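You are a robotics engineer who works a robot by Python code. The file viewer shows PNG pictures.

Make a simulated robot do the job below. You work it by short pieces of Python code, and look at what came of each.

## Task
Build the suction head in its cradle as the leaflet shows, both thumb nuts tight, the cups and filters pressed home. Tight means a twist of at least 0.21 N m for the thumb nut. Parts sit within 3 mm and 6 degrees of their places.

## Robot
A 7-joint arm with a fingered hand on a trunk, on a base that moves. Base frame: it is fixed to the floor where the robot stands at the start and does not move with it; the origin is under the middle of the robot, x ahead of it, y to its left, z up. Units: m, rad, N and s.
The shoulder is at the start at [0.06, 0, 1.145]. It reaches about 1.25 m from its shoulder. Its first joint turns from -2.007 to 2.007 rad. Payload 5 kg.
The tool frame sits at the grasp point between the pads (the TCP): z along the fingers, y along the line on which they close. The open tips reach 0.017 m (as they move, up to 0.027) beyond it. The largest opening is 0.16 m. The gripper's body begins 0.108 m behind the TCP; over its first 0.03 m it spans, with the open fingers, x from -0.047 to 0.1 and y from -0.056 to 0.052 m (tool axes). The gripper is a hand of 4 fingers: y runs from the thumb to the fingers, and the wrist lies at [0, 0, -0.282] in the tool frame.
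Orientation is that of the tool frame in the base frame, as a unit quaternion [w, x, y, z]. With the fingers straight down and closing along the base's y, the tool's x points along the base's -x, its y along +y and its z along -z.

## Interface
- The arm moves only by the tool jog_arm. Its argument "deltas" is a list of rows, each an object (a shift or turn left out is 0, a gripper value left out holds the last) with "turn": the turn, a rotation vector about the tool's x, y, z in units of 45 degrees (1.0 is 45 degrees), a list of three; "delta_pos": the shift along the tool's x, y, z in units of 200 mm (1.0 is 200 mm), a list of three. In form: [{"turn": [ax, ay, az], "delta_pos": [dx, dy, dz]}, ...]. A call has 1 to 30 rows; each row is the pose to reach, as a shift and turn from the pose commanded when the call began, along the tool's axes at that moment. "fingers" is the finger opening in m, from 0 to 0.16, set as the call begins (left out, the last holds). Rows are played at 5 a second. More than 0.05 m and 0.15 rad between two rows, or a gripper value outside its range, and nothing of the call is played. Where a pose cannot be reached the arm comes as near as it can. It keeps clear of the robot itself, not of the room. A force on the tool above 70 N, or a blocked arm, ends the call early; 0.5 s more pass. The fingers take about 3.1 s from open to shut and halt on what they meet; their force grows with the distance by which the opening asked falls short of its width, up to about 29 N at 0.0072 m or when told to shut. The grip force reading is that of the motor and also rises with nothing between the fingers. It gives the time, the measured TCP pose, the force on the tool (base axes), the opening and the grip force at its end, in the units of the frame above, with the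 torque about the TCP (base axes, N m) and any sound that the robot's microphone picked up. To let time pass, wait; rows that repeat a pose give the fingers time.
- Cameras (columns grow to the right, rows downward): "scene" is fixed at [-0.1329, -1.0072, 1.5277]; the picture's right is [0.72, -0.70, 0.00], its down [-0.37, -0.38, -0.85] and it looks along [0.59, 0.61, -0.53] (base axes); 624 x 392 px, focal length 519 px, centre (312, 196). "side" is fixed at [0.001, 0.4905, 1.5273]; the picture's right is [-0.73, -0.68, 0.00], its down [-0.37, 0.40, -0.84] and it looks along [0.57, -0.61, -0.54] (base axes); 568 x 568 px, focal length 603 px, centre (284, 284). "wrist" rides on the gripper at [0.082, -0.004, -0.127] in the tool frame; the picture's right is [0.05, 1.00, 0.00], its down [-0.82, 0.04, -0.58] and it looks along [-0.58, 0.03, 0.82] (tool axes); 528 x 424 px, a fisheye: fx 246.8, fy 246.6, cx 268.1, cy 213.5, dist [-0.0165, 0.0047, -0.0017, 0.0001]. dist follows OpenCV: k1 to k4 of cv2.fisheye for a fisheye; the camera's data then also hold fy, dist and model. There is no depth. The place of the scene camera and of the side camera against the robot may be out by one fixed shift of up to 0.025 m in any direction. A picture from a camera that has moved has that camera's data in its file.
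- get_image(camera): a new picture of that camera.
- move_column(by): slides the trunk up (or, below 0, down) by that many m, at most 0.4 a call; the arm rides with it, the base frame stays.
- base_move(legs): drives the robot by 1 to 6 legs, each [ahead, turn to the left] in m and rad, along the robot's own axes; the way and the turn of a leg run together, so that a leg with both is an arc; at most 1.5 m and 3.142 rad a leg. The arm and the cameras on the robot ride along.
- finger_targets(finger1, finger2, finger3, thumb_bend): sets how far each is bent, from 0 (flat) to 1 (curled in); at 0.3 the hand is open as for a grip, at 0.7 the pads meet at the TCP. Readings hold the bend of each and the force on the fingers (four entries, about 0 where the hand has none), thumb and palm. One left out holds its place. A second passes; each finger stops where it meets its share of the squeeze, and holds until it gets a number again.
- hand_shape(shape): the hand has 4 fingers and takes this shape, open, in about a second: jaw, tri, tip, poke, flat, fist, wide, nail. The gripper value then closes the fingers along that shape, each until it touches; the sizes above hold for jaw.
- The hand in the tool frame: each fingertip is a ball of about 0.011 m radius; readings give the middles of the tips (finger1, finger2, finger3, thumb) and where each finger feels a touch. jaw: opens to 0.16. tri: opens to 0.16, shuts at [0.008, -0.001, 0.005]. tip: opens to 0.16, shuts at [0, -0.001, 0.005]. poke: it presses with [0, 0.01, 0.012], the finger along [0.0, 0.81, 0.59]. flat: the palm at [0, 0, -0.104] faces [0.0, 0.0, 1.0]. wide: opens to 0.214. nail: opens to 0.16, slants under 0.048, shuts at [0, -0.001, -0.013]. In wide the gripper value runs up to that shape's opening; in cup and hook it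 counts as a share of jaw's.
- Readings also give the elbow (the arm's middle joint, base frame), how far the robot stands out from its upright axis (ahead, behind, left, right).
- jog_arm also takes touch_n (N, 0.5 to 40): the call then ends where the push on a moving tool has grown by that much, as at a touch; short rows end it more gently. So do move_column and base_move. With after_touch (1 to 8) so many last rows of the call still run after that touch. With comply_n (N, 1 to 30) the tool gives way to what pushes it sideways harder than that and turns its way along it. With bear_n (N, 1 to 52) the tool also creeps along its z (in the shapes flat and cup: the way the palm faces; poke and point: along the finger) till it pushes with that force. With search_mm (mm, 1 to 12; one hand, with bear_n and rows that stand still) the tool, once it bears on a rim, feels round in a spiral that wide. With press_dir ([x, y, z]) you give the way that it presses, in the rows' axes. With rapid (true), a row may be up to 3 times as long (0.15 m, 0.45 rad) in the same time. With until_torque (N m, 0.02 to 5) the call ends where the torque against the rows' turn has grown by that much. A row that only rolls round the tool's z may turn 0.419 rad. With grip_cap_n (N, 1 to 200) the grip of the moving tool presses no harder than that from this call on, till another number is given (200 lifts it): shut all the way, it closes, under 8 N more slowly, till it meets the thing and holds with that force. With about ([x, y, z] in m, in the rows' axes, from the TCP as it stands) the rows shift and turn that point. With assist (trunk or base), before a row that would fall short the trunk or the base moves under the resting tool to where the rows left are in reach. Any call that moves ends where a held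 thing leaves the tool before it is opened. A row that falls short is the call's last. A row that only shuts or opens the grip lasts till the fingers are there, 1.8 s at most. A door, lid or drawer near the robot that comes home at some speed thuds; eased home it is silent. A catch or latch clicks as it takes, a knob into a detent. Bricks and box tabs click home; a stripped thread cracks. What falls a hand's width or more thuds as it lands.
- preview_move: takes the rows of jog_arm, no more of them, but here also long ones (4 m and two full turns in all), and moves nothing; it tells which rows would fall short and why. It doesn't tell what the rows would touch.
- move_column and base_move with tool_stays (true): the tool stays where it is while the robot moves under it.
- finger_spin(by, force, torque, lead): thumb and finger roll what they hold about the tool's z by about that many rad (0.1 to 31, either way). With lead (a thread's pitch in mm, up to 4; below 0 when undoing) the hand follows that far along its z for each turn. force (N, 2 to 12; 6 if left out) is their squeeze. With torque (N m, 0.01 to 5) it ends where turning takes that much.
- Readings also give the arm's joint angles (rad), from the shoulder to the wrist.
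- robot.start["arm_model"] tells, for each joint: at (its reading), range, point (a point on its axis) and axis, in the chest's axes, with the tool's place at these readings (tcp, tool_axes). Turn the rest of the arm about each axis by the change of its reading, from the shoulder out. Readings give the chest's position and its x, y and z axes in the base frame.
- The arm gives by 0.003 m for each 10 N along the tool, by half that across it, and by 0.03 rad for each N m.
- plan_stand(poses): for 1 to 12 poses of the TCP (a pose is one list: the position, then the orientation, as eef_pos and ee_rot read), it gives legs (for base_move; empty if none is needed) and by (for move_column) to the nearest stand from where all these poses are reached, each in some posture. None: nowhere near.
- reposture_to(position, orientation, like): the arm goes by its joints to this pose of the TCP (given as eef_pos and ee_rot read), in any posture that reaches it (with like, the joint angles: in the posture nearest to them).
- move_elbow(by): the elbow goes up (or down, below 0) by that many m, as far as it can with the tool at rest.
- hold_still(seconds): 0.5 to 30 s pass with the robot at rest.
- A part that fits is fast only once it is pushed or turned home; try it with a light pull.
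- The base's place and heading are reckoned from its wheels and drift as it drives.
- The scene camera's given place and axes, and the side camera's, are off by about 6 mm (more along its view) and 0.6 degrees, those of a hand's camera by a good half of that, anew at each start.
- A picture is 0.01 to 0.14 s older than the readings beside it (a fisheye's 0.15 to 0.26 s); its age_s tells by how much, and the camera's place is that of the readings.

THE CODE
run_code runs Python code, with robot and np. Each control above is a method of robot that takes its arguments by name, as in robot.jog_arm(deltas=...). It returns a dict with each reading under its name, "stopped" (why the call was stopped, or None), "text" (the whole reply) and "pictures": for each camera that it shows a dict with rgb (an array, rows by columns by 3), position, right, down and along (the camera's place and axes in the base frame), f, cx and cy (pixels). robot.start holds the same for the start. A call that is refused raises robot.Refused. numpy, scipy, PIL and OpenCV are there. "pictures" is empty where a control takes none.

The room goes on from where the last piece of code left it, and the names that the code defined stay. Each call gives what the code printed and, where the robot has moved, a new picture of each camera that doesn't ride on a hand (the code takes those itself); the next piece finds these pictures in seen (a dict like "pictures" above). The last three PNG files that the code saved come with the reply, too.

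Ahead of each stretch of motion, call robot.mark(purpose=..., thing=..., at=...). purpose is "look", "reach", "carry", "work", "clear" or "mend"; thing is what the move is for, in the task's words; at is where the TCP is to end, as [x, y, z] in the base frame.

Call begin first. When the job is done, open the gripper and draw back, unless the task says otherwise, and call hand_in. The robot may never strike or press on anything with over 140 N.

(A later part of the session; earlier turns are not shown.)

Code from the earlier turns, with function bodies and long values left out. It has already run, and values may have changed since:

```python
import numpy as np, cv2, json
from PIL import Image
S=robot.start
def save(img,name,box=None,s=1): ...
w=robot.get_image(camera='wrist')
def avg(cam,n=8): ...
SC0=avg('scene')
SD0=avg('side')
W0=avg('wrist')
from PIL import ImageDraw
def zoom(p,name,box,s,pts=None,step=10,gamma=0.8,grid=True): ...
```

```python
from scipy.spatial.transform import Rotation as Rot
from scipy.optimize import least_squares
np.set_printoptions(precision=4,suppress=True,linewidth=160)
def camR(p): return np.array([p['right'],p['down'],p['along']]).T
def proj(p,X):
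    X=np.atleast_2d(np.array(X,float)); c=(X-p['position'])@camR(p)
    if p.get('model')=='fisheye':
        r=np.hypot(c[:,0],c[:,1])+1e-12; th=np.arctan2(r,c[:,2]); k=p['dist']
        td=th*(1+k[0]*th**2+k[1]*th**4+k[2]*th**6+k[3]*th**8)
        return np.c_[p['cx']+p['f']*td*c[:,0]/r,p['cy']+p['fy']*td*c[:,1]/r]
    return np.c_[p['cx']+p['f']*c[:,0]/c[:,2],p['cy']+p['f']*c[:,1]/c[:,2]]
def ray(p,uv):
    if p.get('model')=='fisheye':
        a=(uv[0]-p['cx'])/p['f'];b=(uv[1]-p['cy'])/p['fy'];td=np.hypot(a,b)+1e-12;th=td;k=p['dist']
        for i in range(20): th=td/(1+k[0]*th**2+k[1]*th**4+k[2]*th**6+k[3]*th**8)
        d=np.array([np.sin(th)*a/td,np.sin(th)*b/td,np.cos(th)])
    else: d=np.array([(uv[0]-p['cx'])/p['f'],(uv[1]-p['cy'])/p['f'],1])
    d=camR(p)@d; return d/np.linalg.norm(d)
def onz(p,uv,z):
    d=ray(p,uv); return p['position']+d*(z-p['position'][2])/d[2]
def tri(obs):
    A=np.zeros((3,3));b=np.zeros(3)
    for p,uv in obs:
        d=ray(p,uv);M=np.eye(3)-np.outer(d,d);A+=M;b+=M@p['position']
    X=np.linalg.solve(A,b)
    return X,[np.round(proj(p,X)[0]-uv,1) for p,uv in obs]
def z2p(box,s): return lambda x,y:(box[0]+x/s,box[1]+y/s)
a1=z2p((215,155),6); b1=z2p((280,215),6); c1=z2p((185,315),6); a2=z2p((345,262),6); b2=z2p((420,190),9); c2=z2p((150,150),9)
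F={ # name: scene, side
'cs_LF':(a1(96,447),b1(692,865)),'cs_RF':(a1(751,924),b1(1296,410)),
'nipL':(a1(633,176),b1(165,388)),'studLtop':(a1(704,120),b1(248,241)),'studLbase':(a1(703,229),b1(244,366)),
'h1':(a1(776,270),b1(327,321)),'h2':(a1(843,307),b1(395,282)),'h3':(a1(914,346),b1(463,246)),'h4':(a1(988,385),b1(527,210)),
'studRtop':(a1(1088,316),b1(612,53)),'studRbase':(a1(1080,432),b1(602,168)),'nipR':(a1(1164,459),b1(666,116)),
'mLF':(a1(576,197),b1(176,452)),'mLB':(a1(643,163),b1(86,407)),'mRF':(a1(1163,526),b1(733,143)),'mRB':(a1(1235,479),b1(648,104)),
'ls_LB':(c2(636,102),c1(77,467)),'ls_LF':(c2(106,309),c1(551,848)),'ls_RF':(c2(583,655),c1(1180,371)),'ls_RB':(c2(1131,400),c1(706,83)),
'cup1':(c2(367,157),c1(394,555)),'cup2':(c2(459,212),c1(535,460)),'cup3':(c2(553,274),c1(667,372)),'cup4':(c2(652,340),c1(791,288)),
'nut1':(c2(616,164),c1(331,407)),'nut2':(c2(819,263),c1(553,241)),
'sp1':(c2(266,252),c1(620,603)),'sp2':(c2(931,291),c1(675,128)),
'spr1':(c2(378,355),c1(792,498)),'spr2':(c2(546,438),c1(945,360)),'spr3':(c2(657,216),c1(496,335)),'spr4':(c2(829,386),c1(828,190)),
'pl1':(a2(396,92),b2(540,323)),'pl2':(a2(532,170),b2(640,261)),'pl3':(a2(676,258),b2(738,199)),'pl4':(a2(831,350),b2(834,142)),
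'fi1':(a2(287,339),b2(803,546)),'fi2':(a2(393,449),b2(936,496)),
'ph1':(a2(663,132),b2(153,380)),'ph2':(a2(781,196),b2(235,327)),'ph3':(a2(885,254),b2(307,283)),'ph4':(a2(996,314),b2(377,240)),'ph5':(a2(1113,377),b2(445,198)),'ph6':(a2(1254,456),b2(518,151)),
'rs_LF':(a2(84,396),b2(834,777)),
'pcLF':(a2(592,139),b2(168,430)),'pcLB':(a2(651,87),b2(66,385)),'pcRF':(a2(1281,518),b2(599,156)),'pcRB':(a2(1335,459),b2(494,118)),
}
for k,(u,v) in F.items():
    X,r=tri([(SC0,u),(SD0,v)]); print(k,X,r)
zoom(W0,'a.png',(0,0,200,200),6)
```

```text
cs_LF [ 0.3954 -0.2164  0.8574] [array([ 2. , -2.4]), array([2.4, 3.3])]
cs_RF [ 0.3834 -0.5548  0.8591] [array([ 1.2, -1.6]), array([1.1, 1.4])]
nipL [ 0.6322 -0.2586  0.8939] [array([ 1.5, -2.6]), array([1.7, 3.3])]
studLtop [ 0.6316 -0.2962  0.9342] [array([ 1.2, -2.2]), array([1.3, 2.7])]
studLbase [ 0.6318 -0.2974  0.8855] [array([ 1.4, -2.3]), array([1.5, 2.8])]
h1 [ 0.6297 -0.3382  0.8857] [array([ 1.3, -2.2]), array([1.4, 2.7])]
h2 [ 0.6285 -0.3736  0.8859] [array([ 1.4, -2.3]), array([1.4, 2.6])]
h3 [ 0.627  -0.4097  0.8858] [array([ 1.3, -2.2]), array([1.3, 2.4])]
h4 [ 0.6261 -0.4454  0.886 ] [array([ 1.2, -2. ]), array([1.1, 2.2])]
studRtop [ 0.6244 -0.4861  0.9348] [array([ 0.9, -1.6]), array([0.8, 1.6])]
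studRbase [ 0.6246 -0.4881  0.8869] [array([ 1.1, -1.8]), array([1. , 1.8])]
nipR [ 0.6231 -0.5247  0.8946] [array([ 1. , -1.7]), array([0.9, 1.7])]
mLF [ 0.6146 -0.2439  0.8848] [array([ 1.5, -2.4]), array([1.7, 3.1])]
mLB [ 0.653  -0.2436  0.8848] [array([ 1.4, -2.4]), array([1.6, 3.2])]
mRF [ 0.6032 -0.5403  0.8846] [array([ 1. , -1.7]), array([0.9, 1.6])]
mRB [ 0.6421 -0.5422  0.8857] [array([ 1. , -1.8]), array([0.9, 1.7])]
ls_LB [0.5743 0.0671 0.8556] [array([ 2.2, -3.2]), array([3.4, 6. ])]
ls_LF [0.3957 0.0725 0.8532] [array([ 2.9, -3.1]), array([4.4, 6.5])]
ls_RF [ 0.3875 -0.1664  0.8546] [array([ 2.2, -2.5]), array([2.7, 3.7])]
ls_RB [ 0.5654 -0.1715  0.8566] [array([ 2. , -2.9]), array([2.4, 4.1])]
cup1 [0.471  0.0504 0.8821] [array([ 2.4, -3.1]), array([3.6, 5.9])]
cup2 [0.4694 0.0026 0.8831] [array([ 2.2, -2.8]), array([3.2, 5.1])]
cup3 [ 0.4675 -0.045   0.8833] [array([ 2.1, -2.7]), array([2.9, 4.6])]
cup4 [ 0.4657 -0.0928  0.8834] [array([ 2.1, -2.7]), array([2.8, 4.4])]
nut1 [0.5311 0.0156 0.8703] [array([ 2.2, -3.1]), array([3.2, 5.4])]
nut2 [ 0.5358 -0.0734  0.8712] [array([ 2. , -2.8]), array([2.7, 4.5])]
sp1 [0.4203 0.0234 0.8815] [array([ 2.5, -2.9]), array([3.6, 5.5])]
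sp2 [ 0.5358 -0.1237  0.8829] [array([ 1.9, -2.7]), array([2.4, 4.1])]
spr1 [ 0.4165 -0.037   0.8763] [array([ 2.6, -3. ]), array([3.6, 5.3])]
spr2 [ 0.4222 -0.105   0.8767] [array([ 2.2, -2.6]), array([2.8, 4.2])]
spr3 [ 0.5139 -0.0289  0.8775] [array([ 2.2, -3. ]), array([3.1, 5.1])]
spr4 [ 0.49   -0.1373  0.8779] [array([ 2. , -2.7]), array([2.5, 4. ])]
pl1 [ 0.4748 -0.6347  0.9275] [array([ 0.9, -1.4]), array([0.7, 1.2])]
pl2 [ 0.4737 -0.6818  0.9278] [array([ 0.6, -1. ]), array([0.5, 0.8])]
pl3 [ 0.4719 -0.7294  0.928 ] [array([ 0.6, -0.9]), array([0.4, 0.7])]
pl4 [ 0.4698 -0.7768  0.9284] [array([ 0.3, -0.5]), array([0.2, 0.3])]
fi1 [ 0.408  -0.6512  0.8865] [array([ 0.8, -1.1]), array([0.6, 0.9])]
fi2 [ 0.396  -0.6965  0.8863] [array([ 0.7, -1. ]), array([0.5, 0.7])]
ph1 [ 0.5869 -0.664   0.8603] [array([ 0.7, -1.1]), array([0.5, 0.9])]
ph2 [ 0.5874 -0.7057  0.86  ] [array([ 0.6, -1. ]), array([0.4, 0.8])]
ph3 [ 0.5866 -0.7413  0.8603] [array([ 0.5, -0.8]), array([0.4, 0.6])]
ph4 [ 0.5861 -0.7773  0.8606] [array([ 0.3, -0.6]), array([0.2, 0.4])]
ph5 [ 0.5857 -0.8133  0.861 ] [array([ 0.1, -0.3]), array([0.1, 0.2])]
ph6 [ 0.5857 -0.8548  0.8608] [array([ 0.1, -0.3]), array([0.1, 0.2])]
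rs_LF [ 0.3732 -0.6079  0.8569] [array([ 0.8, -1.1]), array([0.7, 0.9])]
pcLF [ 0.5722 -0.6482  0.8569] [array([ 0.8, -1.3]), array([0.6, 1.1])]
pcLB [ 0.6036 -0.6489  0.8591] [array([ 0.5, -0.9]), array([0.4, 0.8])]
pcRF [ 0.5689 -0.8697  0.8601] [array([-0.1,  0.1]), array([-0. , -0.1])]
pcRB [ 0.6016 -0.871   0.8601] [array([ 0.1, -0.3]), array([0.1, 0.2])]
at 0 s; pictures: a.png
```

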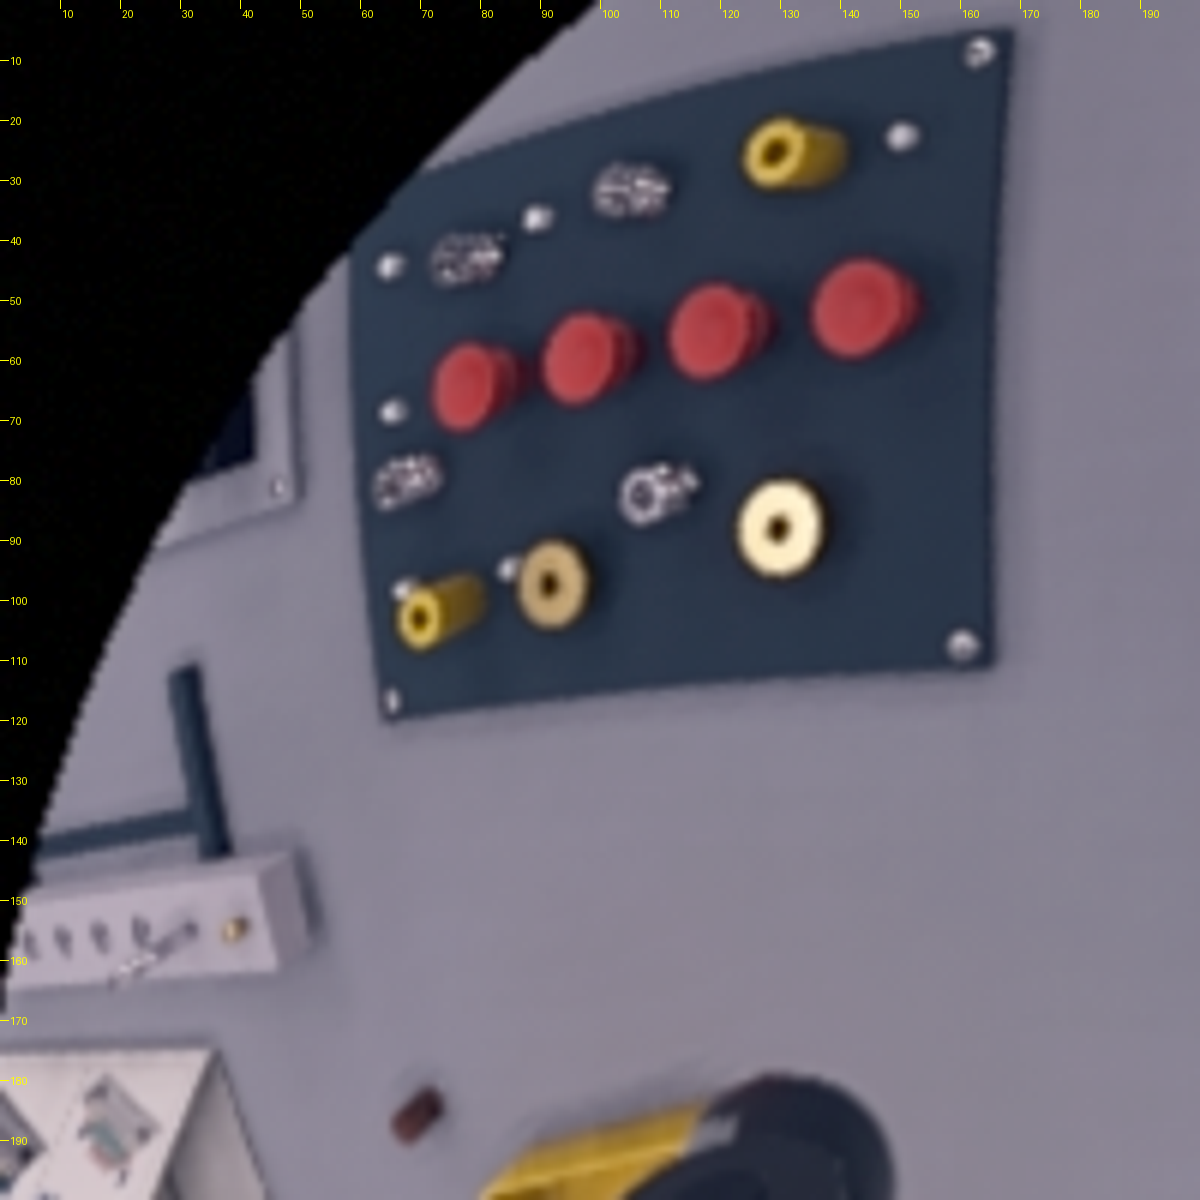

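```python
w1=z2p((0,0),6)
OBS=[]  # (camkey, picture, name, uv, sigma)
for k,(u,v) in F.items():
    s=0.8 if k.startswith(('spr','pc','m','stud')) else 0.4
    OBS+= [('scene',SC0,k,u,s),('side',SD0,k,v,s)]
OBS+=[('side',SD0,'cs_LB',b1(472,742),.4),('scene',SC0,'cs_RB',a1(927,799),.4),('side',SD0,'rs_LB',b2(350,578),.4)]
for k,u,v in [('kL_LF',(139,398),(678,765)),('kL_LB',(257,342),(531,684)),('kR_RF',(752,826),(1258,352)),('kR_RB',(882,745),(1114,294))]:
    OBS+=[('scene',SC0,k,a1(*u),.8),('side',SD0,k,b1(*v),.8)]
OBS=[o for o in OBS if o[2] not in('cs_RB','rs_LB')]
for k,u in dict(ls_LF=(979,50),ls_LB=(963,644),ls_RB=(392,700),cs_LB=(280,487),cup1=(856,308),cup2=(709,331),cup3=(578,358),cup4=(464,388),nut1=(779,528),nut2=(550,584),sp1=(775,152),sp2=(419,617),spr3=(641,497),nipL=(231,931),studLbase=(190,930),h1=(141,933),h2=(99,937),h3=(63,941),mLF=(257,874),mLB=(277,969)).items():
    OBS.append(('wrist',W0,k,w1(*u),.5))
GROUPS=[['ls_LB','ls_LF','ls_RF','ls_RB','rs_LF'],['cs_LF','cs_RF','cs_LB'],['cup1','cup2','cup3','cup4'],['nut1','nut2'],['sp1','sp2'],['spr1','spr2','spr3','spr4'],['pl1','pl2','pl3','pl4'],['fi1','fi2'],['ph%d'%i for i in range(1,7)]+['pcLF','pcLB','pcRF','pcRB'],['h1','h2','h3','h4','mLF','mLB','mRF','mRB','studLbase','studRbase'],['kL_LF','kL_LB','kR_RF','kR_RB'],['nipL','nipR'],['studLtop','studRtop']]
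CAL={'scene':np.zeros(6),'side':np.zeros(6),'wrist':np.zeros(6),'shift':np.zeros(3)}
def corr(p,key,cal=None):
    cal=cal or CAL; c=cal[key]; R=camR(p); q=dict(p)
    q['position']=p['position']+R@c[:3]+(cal['shift'] if key!='wrist' else 0)
    R2=R@Rot.from_rotvec(c[3:]).as_matrix(); q['right'],q['down'],q['along']=R2.T; return q
PRI={}  # name -> (xyz, sigma xyz)
def BA(verbose=True,extra=None):
    global CAL,P
    names=sorted({o[2] for o in OBS}); idx={n:i for i,n in enumerate(names)}
    X0=[]
    for n in names:
        ob=[(corr(o[1],o[0]),o[3]) for o in OBS if o[2]==n]
        X0.append(P[n] if n in P else (tri(ob)[0] if len(ob)>1 else onz(*ob[0],0.87)))
    pics={}
    for o in OBS: pics.setdefault(id(o[1]),[o[0],o[1],[],[],[]]); e=pics[id(o[1])]; e[2].append(idx[o[2]]); e[3].append(o[3]); e[4].append(o[4])
    wk=[k for k,e in pics.items() if e[0]=='wrist']
    def unp(x): return {'scene':x[:6],'side':x[6:12],'wrist':x[12:18],'shift':x[18:21]},x[21:21+3*len(names)].reshape(-1,3),x[21+3*len(names):].reshape(-1,6)
    def res(x):
        cal,X,E=unp(x); r=[]
        for k,e in pics.items():
            q=corr(e[1],e[0],cal)
            if k in wk:
                d=E[wk.index(k)]; q['position']=q['position']+d[:3]; R2=Rot.from_rotvec(d[3:]).as_matrix()@camR(q); q['right'],q['down'],q['along']=R2.T
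            r.append(((proj(q,X[e[2]])-np.array(e[3]))/np.array(e[4])[:,None]).ravel())
        sg=np.array([.004,.004,.007,.007,.007,.007])
        r+=[cal['scene']/sg,cal['side']/sg,cal['wrist']/(sg*.55),cal['shift']/.012,(E/np.array([.0003]*3+[.001]*3)).ravel()]
        for g in GROUPS:
            z=np.array([X[idx[n],2] for n in g if n in idx]); 
            if len(z)>1: r.append((z-z.mean())/.0003)
        for n,(v,s) in PRI.items():
            if n in idx: r.append((X[idx[n]]-v)/s)
        if extra: r.append(extra(cal,X,idx))
        return np.concatenate(r)
    x0=np.r_[CAL['scene'],CAL['side'],CAL['wrist'],CAL['shift'],np.ravel(X0),np.zeros(6*len(wk))]
    s=least_squares(res,x0,loss='soft_l1',x_scale=0.001)
    CAL,X,E=unp(s.x); P={n:X[i] for n,i in idx.items()}
    if verbose:
        print(CAL,'rms',np.sqrt(np.mean(s.fun**2)))
        for o in OBS:
            e=proj(corr(o[1],o[0]),P[o[2]])[0]-o[3]
            if np.abs(e).max()>1.3: print('  res',o[0],o[2],e)
    return s
P={}
s=BA()
for k,v in P.items(): print(k,v)
zoom(SC0,'a.png',(125,0,215,70),12)
zoom(SD0,'b.png',(0,150,150,300),7)
```

```text
{'scene': array([-0.0004, -0.0004, -0.0012,  0.0093,  0.0071,  0.0125]), 'side': array([-0.0002,  0.0015,  0.001 ,  0.0018,  0.0006, -0.0053]), 'wrist': array([-0.0002,  0.0003, -0.0003,  0.0017,  0.0051, -0.0008]), 'shift': array([-0.005 ,  0.007 , -0.0087])} rms 0.32401348013977227
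cs_LB [ 0.4744 -0.2111  0.8559]
cs_LF [ 0.3948 -0.2088  0.856 ]
cs_RF [ 0.3813 -0.5473  0.856 ]
cup1 [0.4716 0.057  0.8817]
cup2 [0.4697 0.0092 0.8818]
cup3 [ 0.4677 -0.0384  0.8818]
cup4 [ 0.466  -0.0861  0.8818]
fi1 [ 0.4056 -0.6442  0.8827]
fi2 [ 0.3932 -0.6895  0.8827]
h1 [ 0.6299 -0.3332  0.8819]
h2 [ 0.6285 -0.3687  0.8819]
h3 [ 0.6268 -0.4047  0.8819]
h4 [ 0.6257 -0.4405  0.8819]
kL_LB [ 0.4623 -0.222   0.8779]
kL_LF [ 0.4089 -0.2194  0.8779]
kR_RB [ 0.4495 -0.5389  0.8779]
kR_RF [ 0.3942 -0.5353  0.878 ]
ls_LB [0.5755 0.0727 0.8542]
ls_LF [0.3963 0.0799 0.8541]
ls_RB [ 0.5658 -0.1655  0.8541]
ls_RF [ 0.3869 -0.1585  0.8541]
mLB [ 0.6534 -0.2391  0.8819]
mLF [ 0.6144 -0.2377  0.8818]
mRB [ 0.6409 -0.5374  0.8818]
mRF [ 0.6015 -0.5351  0.8818]
nipL [ 0.6328 -0.2535  0.8902]
nipR [ 0.6224 -0.5198  0.8902]
nut1 [0.5319 0.0218 0.8692]
nut2 [ 0.5363 -0.0673  0.8692]
pcLB [ 0.6017 -0.6437  0.8553]
pcLF [ 0.5691 -0.6426  0.8552]
pcRB [ 0.5984 -0.866   0.8553]
pcRF [ 0.5659 -0.8644  0.8553]
ph1 [ 0.5853 -0.6587  0.8553]
ph2 [ 0.5853 -0.7004  0.8553]
ph3 [ 0.5844 -0.7361  0.8553]
ph4 [ 0.584  -0.772   0.8553]
ph5 [ 0.5836 -0.8082  0.8554]
ph6 [ 0.583  -0.8496  0.8553]
pl1 [ 0.4728 -0.6287  0.9234]
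pl2 [ 0.4716 -0.6759  0.9234]
pl3 [ 0.4695 -0.7235  0.9234]
pl4 [ 0.4674 -0.771   0.9234]
rs_LF [ 0.3707 -0.6004  0.8541]
sp1 [0.4207 0.0306 0.8809]
sp2 [ 0.5361 -0.1177  0.8809]
spr1 [ 0.4168 -0.0298  0.8759]
spr2 [ 0.4219 -0.0977  0.8759]
spr3 [ 0.5147 -0.0226  0.8759]
spr4 [ 0.4901 -0.1308  0.8759]
studLbase [ 0.6321 -0.2928  0.8819]
studLtop [ 0.6322 -0.2915  0.9302]
studRbase [ 0.6243 -0.4832  0.8819]
studRtop [ 0.6242 -0.4815  0.9302]
at 0 s; pictures: a.png, b.png
```

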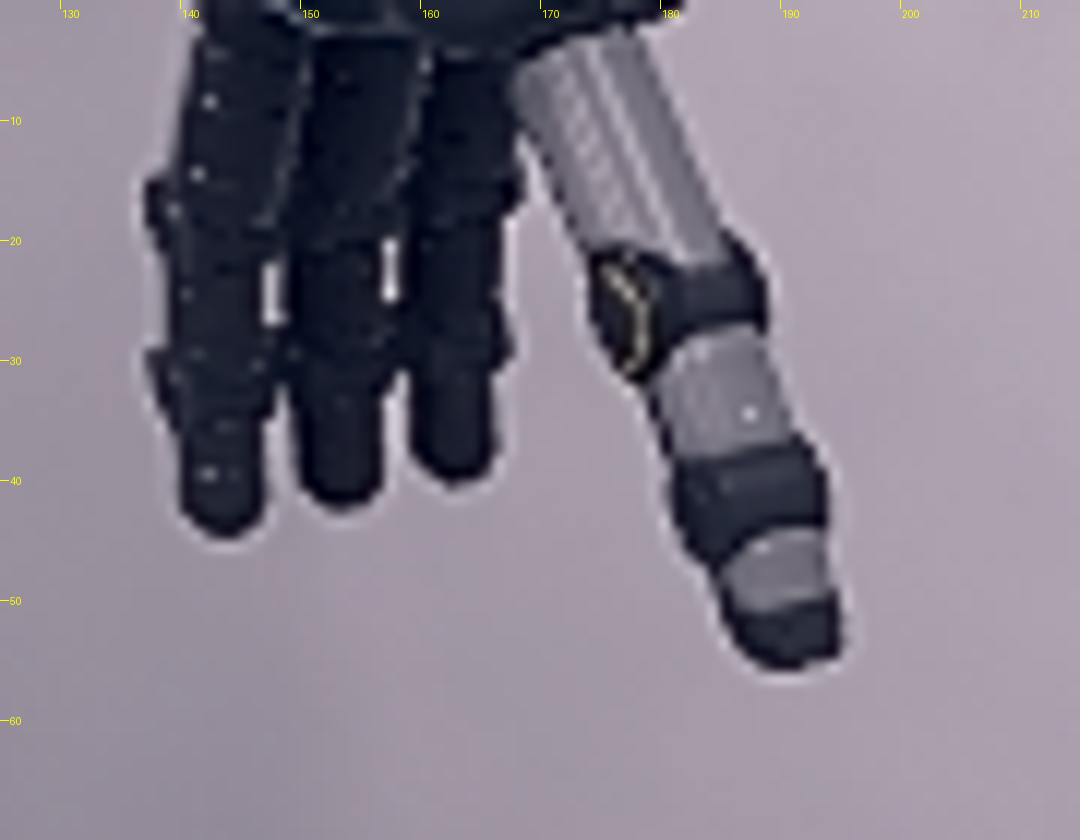

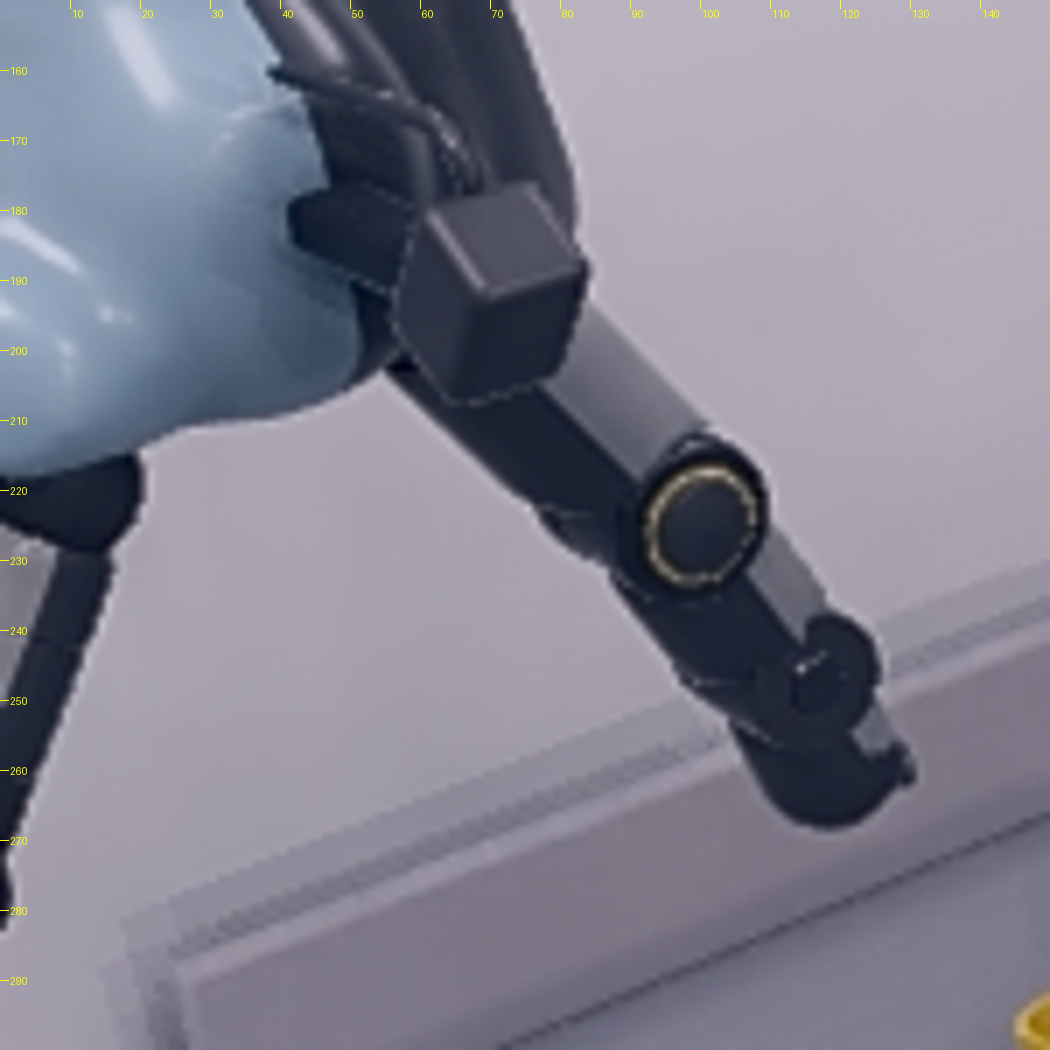

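```python
def Rq(q): return Rot.from_quat([q[1],q[2],q[3],q[0]]).as_matrix()
def qR(R):
    q=Rot.from_matrix(R).as_quat(); return [float(q[3]),float(q[0]),float(q[1]),float(q[2])]
def tips(r): return np.array(r['eef_pos'])+np.array(r['fingertips'])@Rq(r['ee_rot']).T
T=tips(S)
print(proj(corr(SC0,'scene'),T),proj(corr(SD0,'side'),T),proj(corr(W0,'wrist'),T),sep='\n')
zoom(W0,'a.png',(90,140,450,280),4,pts=proj(corr(W0,'wrist'),T))
# leaflet
LC={'TL':((360+288/5,70+66/5),(250+79/6,80+298/6)),'TR':((360+1219/5,70+347/5),(250+824/6,80+67/6)),'BR':((360+862/5,70+1082/5),(250+1049/6,80+757/6)),'BL':((360+42/5,70+660/5),(250+368/6,80+1112/6))}
for k,(u,v) in LC.items(): print(k,tri([(corr(SC0,'scene'),u),(corr(SD0,'side'),v)]))
dst=np.float32([[0,0],[1500,0],[1500,1100],[0,1100]])
for i,(p,n) in enumerate([(SC0,'b.png'),(SD0,'c.png')]):
    H=cv2.getPerspectiveTransform(np.float32([LC[k][i] for k in('TL','TR','BR','BL')])-.5,dst)
    Image.fromarray(cv2.warpPerspective(p['rgb'],H,(1500,1100),flags=cv2.INTER_CUBIC)).save(n)
```

```text
[[145.2871  44.2161]
 [154.7899  42.1694]
 [164.0298  39.8512]
 [191.3099  54.1711]]
[[-11.0043 340.4877]
 [-23.1542 328.605 ]
 [-35.99   317.0617]
 [121.579  262.6883]]
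[[402.3227 164.9639]
 [389.8559 201.9671]
 [378.6746 234.7877]
 [131.9018 192.2705]]
TL (array([ 0.8496, -0.355 ,  1.1117]), [array([ 0. , -0.1]), array([0.1, 0.2])])
TR (array([ 0.8334, -0.7708,  1.1117]), [array([-0.1,  0. ]), array([ 0., -0.])])
BR (array([ 0.684 , -0.765 ,  0.8531]), [array([-0.1,  0. ]), array([ 0., -0.])])
BL (array([ 0.7024, -0.3477,  0.8515]), [array([ 0.2, -0.4]), array([0.3, 0.5])])
at 0 s; pictures: a.png, b.png, c.png
```

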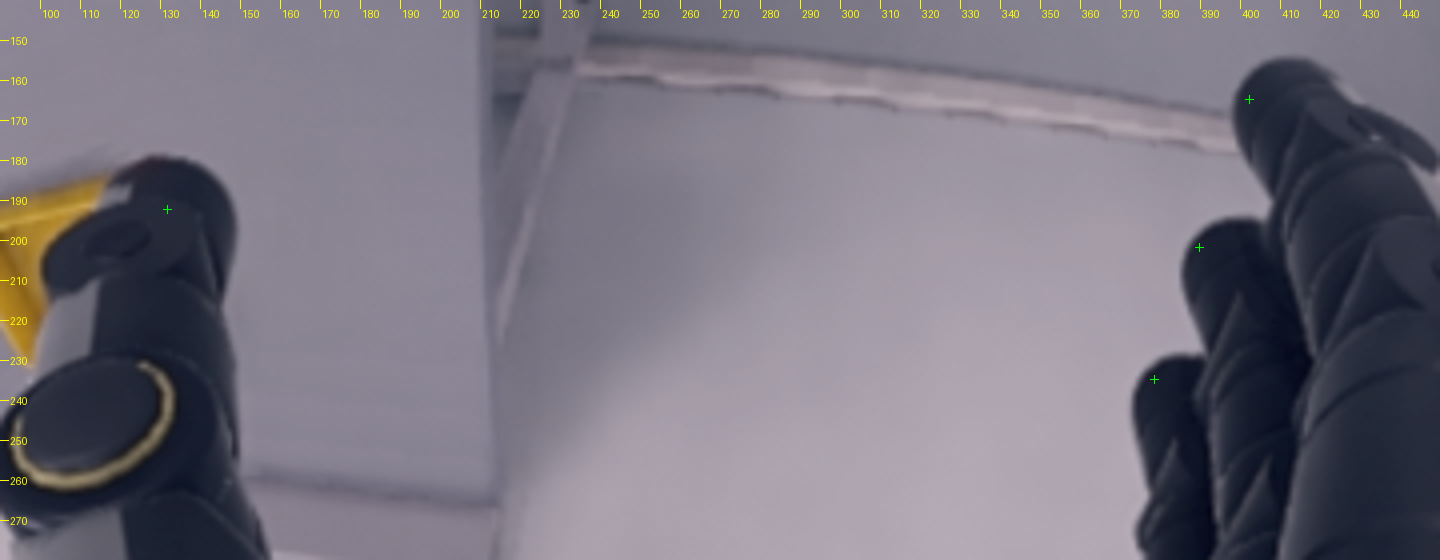

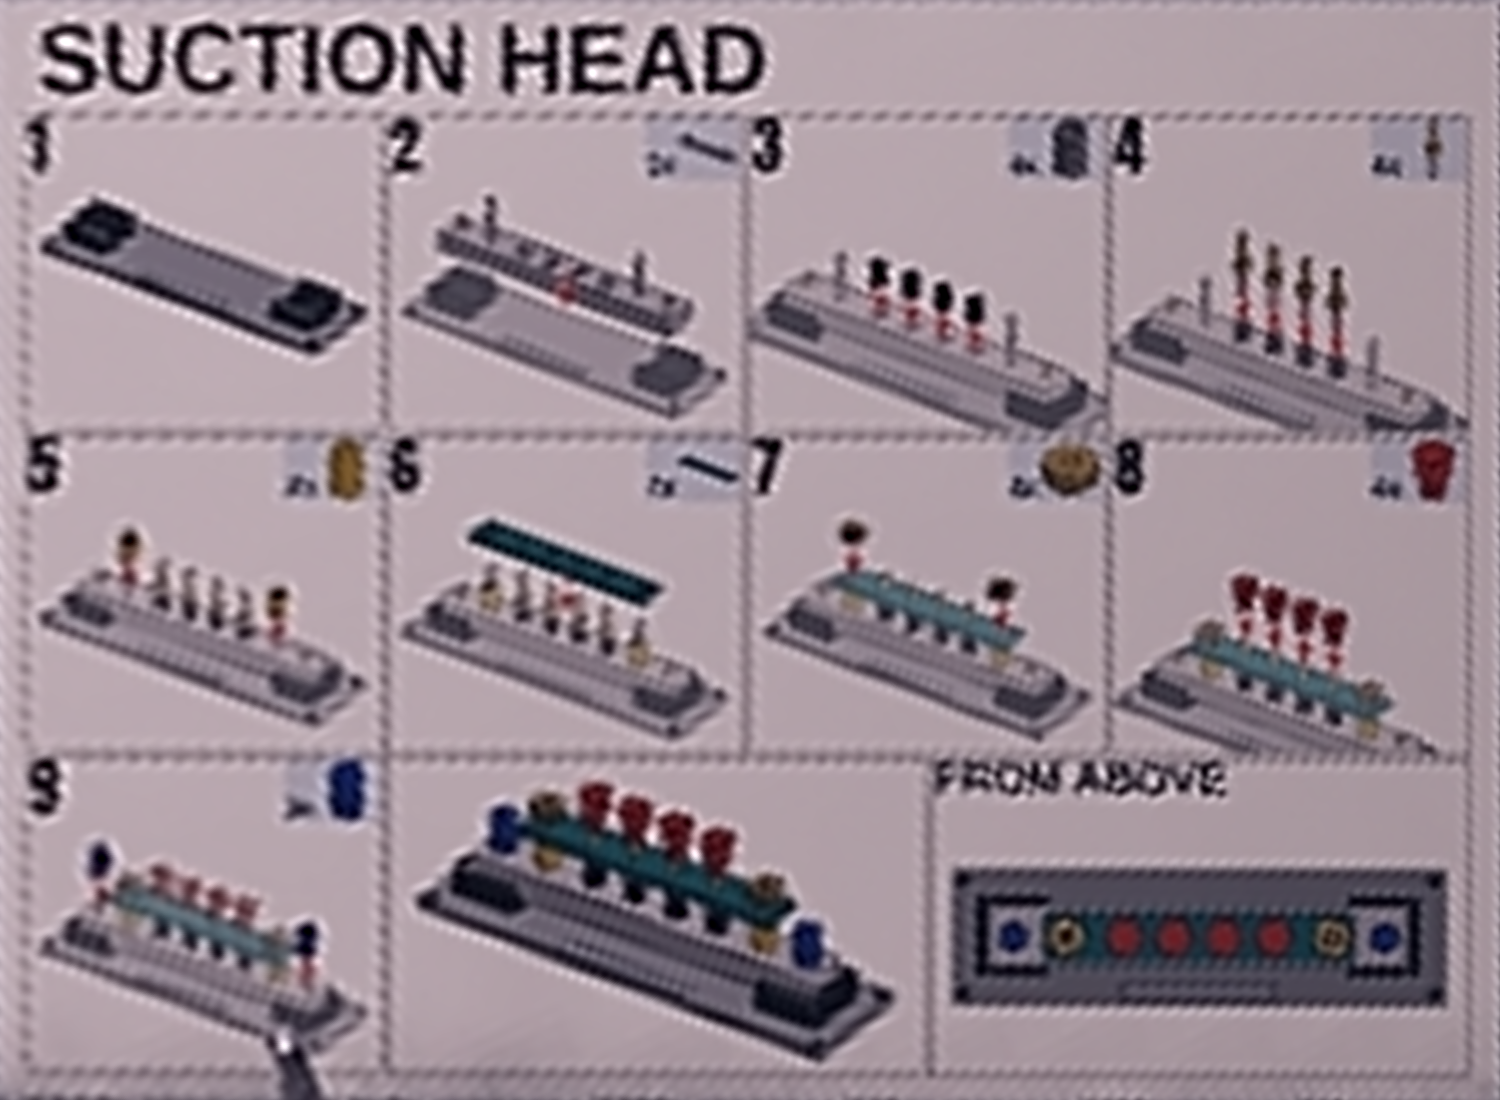

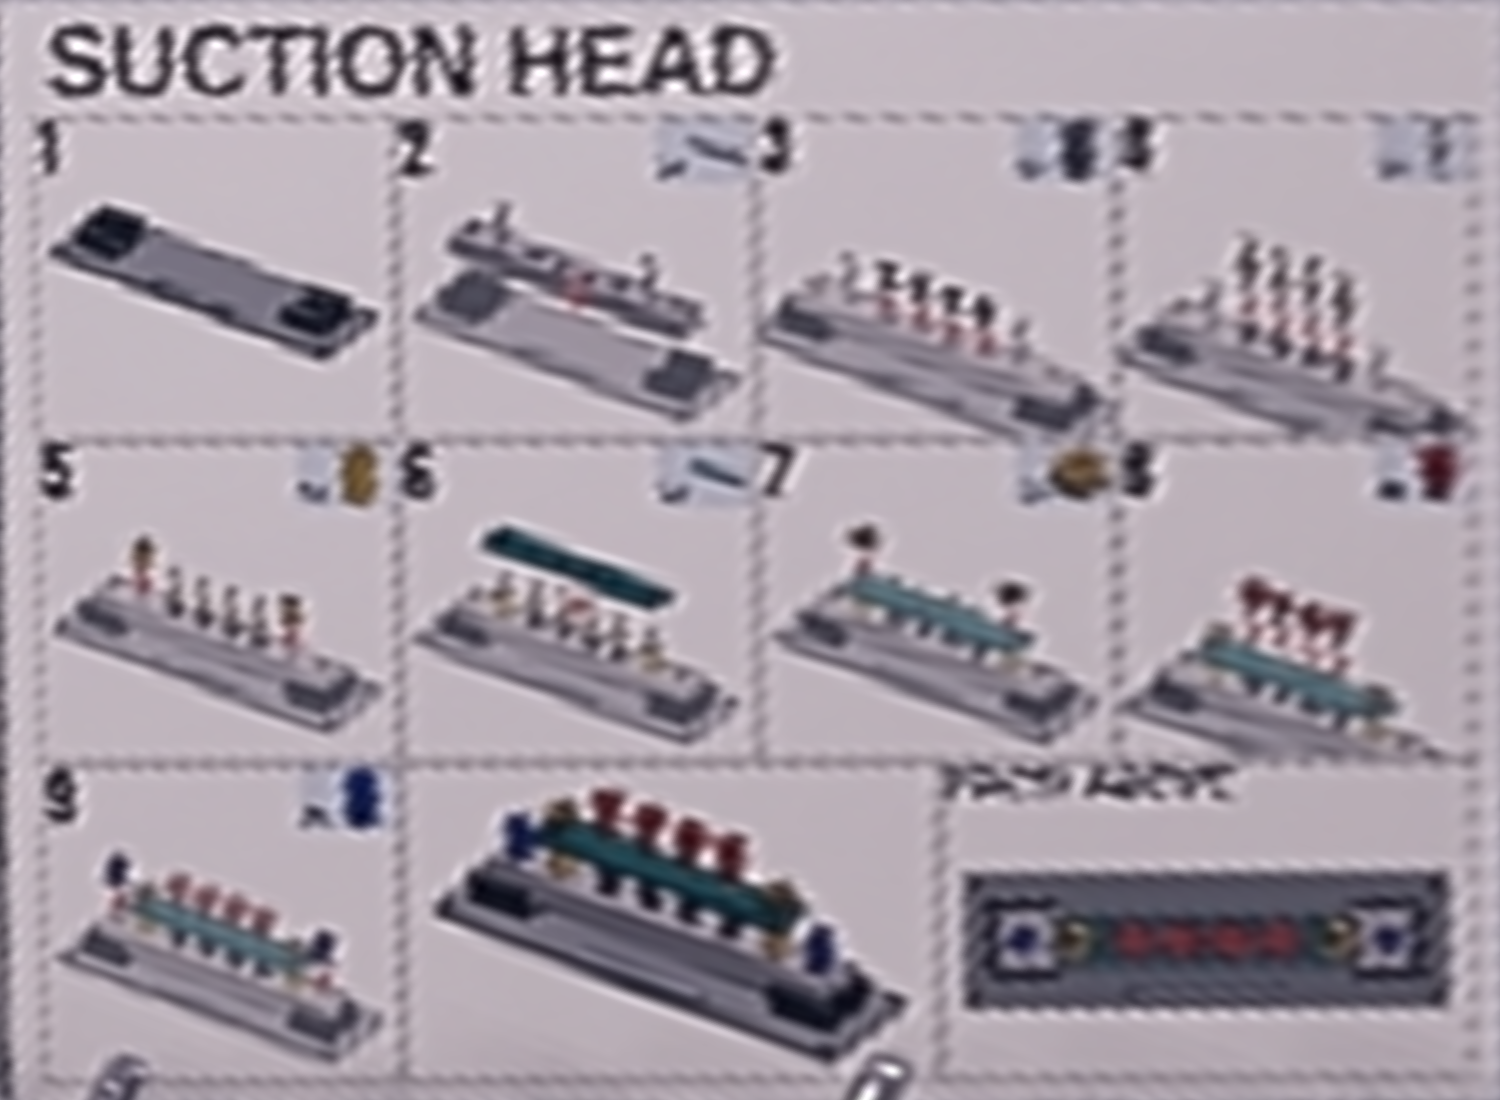

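```python
from scipy.spatial.transform import Slerp
print({k:S[k] for k in('eef_pos','ee_rot')})
R0=Rq([0,0,1,0])
def Ryaw(deg): return Rot.from_euler('z',deg,degrees=True).as_matrix()@R0
ST=S; CMD=[np.array(S['eef_pos']),Rq(S['ee_rot'])]
def rows_of(poses,base=None):
    p0,Rb=base or CMD
    return [{'delta_pos':(Rb.T@(np.array(p)-p0)/0.2).tolist(),'turn':(Rot.from_matrix(Rb.T@R).as_rotvec()/(np.pi/4)).tolist()} for p,R in poses]
for nm,p,y in [('bar',(0.627,-0.387,0.878),-92),('cradle',(0.428,-0.379,0.885),-92),('spr1',(0.417,-0.03,0.875),-92),('spr1',(0.417,-0.03,0.875),0),('cup1',(0.47,0.057,0.88),-92),('plate',(0.584,-0.754,0.86),-91),('plateB',(0.584,-0.754,0.86),89),('pl4',(0.467,-0.771,0.92),-92),('pl4',(0.467,-0.771,1.0),-92)]:
    r=robot.preview_move(deltas=rows_of([(np.array(p)+[0,0,.1],Ryaw(y)),(p,Ryaw(y))])); print(nm,r['text'])
sc,sd=corr(SC0,'scene'),corr(SD0,'side')
print('crossbar',tri([(sc,a1(655,340)),(sd,b1(365,458))]),tri([(sc,a1(968,517)),(sd,b1(652,286))]))
print('rail end',tri([(sc,a1(522,380)),(sd,b1(487,540))]),tri([(sc,a1(870,597)),(sd,b1(814,337))]))
print('bar bottom LF',tri([(sc,a1(577,232)),(sd,b1(177,508))]),'RF',tri([(sc,a1(1160,570)),(sd,b1(729,190))]))
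print('pocket bottom',tri([(sc,a1(140,438)),(sd,b1(678,825))]),tri([(sc,a1(227,503)),(sd,b1(786,742))]))
```

```text
{'eef_pos': [0.5835, 0.2561, 1.1346], 'ee_rot': [0.0, 0.0, 1.0, 0.0]}
bar every row is in reach
fingertips at the last pose, as now bent (base frame): [[0.719, -0.36, 0.872], [0.718, -0.389, 0.872], [0.717, -0.419, 0.872], [0.536, -0.383, 0.875]]
cradle every row is in reach
fingertips at the last pose, as now bent (base frame): [[0.52, -0.352, 0.879], [0.519, -0.382, 0.879], [0.518, -0.412, 0.879], [0.337, -0.375, 0.882]]
spr1 every row is in reach
fingertips at the last pose, as now bent (base frame): [[0.509, -0.003, 0.869], [0.508, -0.033, 0.869], [0.507, -0.063, 0.869], [0.326, -0.026, 0.872]]
spr1 every row is in reach
fingertips at the last pose, as now bent (base frame): [[0.388, 0.061, 0.869], [0.418, 0.061, 0.869], [0.448, 0.061, 0.869], [0.418, -0.121, 0.872]]
cup1 every row is in reach
fingertips at the last pose, as now bent (base frame): [[0.562, 0.084, 0.874], [0.561, 0.054, 0.874], [0.56, 0.024, 0.874], [0.379, 0.061, 0.877]]
plate every row is in reach
fingertips at the last pose, as now bent (base frame): [[0.676, -0.725, 0.853], [0.675, -0.755, 0.853], [0.675, -0.785, 0.853], [0.493, -0.752, 0.856]]
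plateB would fall short: row 1, 2 (row 1: joint 7 at its end (1 is at the shoulder); short by 0.162 m and 0.244 rad; another posture of the arm reaches the last pose; with assist the robot looks for a place from which the rows are in reach)
fingertips at the last pose, as now bent (base frame): [[0.495, -0.782, 0.853], [0.495, -0.752, 0.853], [0.496, -0.722, 0.854], [0.677, -0.755, 0.856]]
pl4 every row is in reach
fingertips at the last pose, as now bent (base frame): [[0.559, -0.744, 0.913], [0.558, -0.774, 0.913], [0.557, -0.804, 0.913], [0.376, -0.767, 0.917]]
pl4 every row is in reach
fingertips at the last pose, as now bent (base frame): [[0.559, -0.744, 0.993], [0.558, -0.774, 0.993], [0.557, -0.804, 0.993], [0.376, -0.767, 0.997]]
crossbar (array([ 0.5904, -0.3069,  0.8567]), [array([ 0.1, -0.2]), array([0.1, 0.2])]) (array([ 0.5862, -0.465 ,  0.8561]), [array([ 0.1, -0.1]), array([0.1, 0.1])])
rail end (array([ 0.5311, -0.2936,  0.8598]), [array([-0.1,  0.1]), array([-0.1, -0.2])]) (array([ 0.5238, -0.4721,  0.8585]), [array([-0.,  0.]), array([-0. , -0.1])])
bar bottom LF (array([ 0.6145, -0.2379,  0.8628]), [array([-0.6,  0.9]), array([-0.6, -1.2])]) RF (array([ 0.6021, -0.5357,  0.861 ]), [array([-0.1,  0.2]), array([-0.1, -0.2])])
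pocket bottom (array([ 0.407 , -0.2189,  0.8584]), [array([-0.2,  0.2]), array([-0.2, -0.4])]) (array([ 0.405 , -0.2723,  0.8581]), [array([ 0. , -0.1]), array([0.1, 0.1])])
at 0 s; pictures: scene, side
```

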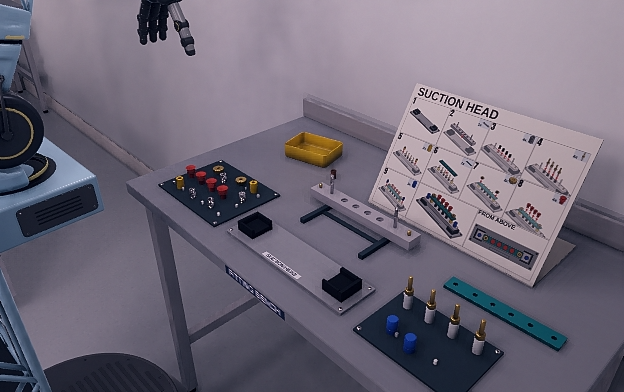

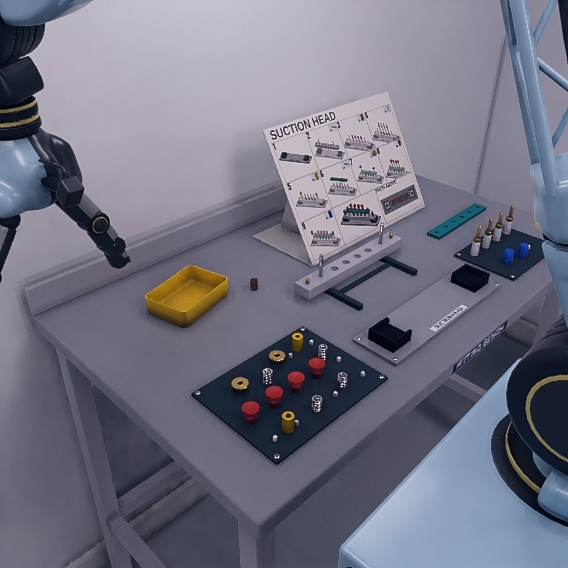

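```python
CMD=[np.array([0.585,0.257,1.1358]),R0.copy()]
LOG=[]
def path(wps,v=0.22,w=0.65,blend=0.03,acc=0.5,nmin=2,vend=None):
    """smooth path from CMD through waypoints [(p,R)], corners rounded, eased; returns poses at 5 Hz"""
    pts=[(CMD[0],CMD[1])]+[(np.array(p,float),R) for p,R in wps]
    Rb=CMD[1]; K=v/w
    Q=np.array([np.r_[p,K*Rot.from_matrix(R@Rb.T).as_rotvec()] for p,R in pts])
    D=[Q[0]]
    for i in range(1,len(Q)-1):
        a=Q[i]-Q[i-1];b=Q[i+1]-Q[i];la=np.linalg.norm(a);lb=np.linalg.norm(b)
        if la<1e-9 or lb<1e-9: continue
        bl=blend[i-1] if hasattr(blend,'__len__') else blend
        r=min(bl,la*.5,lb*.5);A=Q[i]-a/la*r;B=Q[i]+b/lb*r
        for t in np.linspace(0,1,12): D.append((1-t)**2*A+2*t*(1-t)*Q[i]+t*t*B)
    D.append(Q[-1]);D=np.array(D);d=np.diff(D,axis=0)
    ds=np.maximum(np.linalg.norm(d[:,:3],axis=1),np.linalg.norm(d[:,3:],axis=1));s=np.r_[0,np.cumsum(ds)];L=s[-1]
    if L<1e-7: return [(pts[-1][0],pts[-1][1])]
    vp=min(v,np.sqrt(L*acc));ta=vp/acc;T=L/vp+ta;n=max(nmin,int(np.ceil(T/0.2)))
    t=np.arange(1,n+1)/n*T
    ss=np.where(t<ta,.5*acc*t*t,np.where(t>T-ta,L-.5*acc*(T-t)**2,.5*acc*ta*ta+vp*(t-ta)))
    out=np.array([np.interp(ss,s,D[:,j]) for j in range(6)]).T
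    return [(o[:3],Rot.from_rotvec(o[3:]/K).as_matrix()@Rb) for o in out]
def show(r):
    R=Rq(r['ee_rot']); e=Rot.from_matrix(R@R0.T).as_euler('ZYX',degrees=True)
    print('t',r['t'],'pos',r['eef_pos'],'ypr',np.round(e,2),'F',r['contact_force'],'T',r['torque'],'w',r['gripper_width'],'g',r['gripper_force'],'ff',r['finger forces'],'stop:',r['stopped'])
    print('   tips',r['fingertips'],{k:r[k] for k in r if k not in S and k not in('pictures',)})
def play(poses,quiet=False,**kw):
    global ST,CMD
    r=robot.jog_arm(deltas=rows_of(poses),**kw); ST=r; LOG.append(r['text'])
    if r['stopped'] or any(k in kw for k in('bear_n','comply_n','search_mm')): sync()
    else: CMD=[np.array(poses[-1][0]),poses[-1][1]]
    if not quiet: show(r)
    return r
def sync():
    global CMD
    CMD=[np.array(ST['eef_pos']),Rq(ST['ee_rot'])]
def go(wps,v=0.22,w=0.65,blend=0.03,acc=0.5,nmin=2,hold=0,**kw):
    ps=path(wps,v,w,blend,acc,nmin); return play(ps+[ps[-1]]*hold,**kw)
WP=[]
def wpic(n=4):
    robot.get_image(camera='wrist'); p=avg('wrist',n); p['st']=ST; p['cmd']=[CMD[0].copy(),CMD[1].copy()]; WP.append(p); return p
robot.mark(purpose='reach',thing='manifold bar',at=[0.627,-0.387,0.878])
r=go([((0.598,-0.03,1.04),Ryaw(-55))],fingers=0.10)
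print(r['text'])
W1=wpic()
for p,st in[(W0,S),(W1,r)]:
    R=Rq(st['ee_rot']); print(R.T@(p['position']-st['eef_pos']),R.T@camR(p))
save(W1['rgb'],'a.png',None,2.5)
```

```text
t 2.7 pos [0.5972, -0.0299, 1.0395] ypr [-54.62   0.31   0.1 ] F [0.0, 0.2, 0.6] T [0.02, 0.0, 0.01] w 0.1001 g 0.0 ff [0.1, 0.1, 0.0, 0.0, 0.0, 0.1] stop: None
   tips [[0.0302, 0.06, 0.0055], [-0.0005, 0.0598, 0.0056], [-0.0307, 0.0598, 0.0068], [0.0002, -0.0634, 0.003]] {"joints allow a turn about the tool's z of": [4.712, -3.316]}
t: 2.7
eef_pos: [0.5972, -0.0299, 1.0395]
ee_rot: [-0.002, 0.459, 0.889, 0.002]
contact_force: [0.0, 0.2, 0.6]
torque: [0.02, 0.0, 0.01]
gripper_width: 0.1001
gripper_force: 0.0
shape: jaw
bend: [0.45, 0.45, 0.45, 0.45]
finger forces: [0.1, 0.1, 0.0, 0.0, 0.0, 0.1]
fingertips: [[0.0302, 0.06, 0.0055], [-0.0005, 0.0598, 0.0056], [-0.0307, 0.0598, 0.0068], [0.0002, -0.0634, 0.003]]
joint angles: [0.243, 0.284, 0.209, 2.068, -0.075, 0.798, -0.606]
elbow: [0.2388, -0.0363, 1.6131]
joints allow a turn about the tool's z of: [4.712, -3.316]
trunk travel left (down, up): [-0.5, 0.49]
robot x, y, heading: [-0.0015, 0.0008, -0.001]
stands out: [0.696, 0.31, 0.35, 0.35]
chest position: [0.0007, 0.0006, 1.1451]
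chest axes: [[1.0, 0.0, -0.0001], [0.0, 1.0, -0.0001], [0.0001, 0.0001, 1.0]]
[ 0.0811 -0.0026 -0.1281] [[ 0.0524 -0.8153 -0.5766]
 [ 0.9986  0.0428  0.0301]
 [ 0.0001 -0.5773  0.8165]]
[ 0.0813 -0.0046 -0.1261] [[ 0.0504 -0.8142 -0.5783]
 [ 0.9987  0.0408  0.0297]
 [-0.0006 -0.579   0.8152]]
at 3 s; pictures: scene, side, a.png
```

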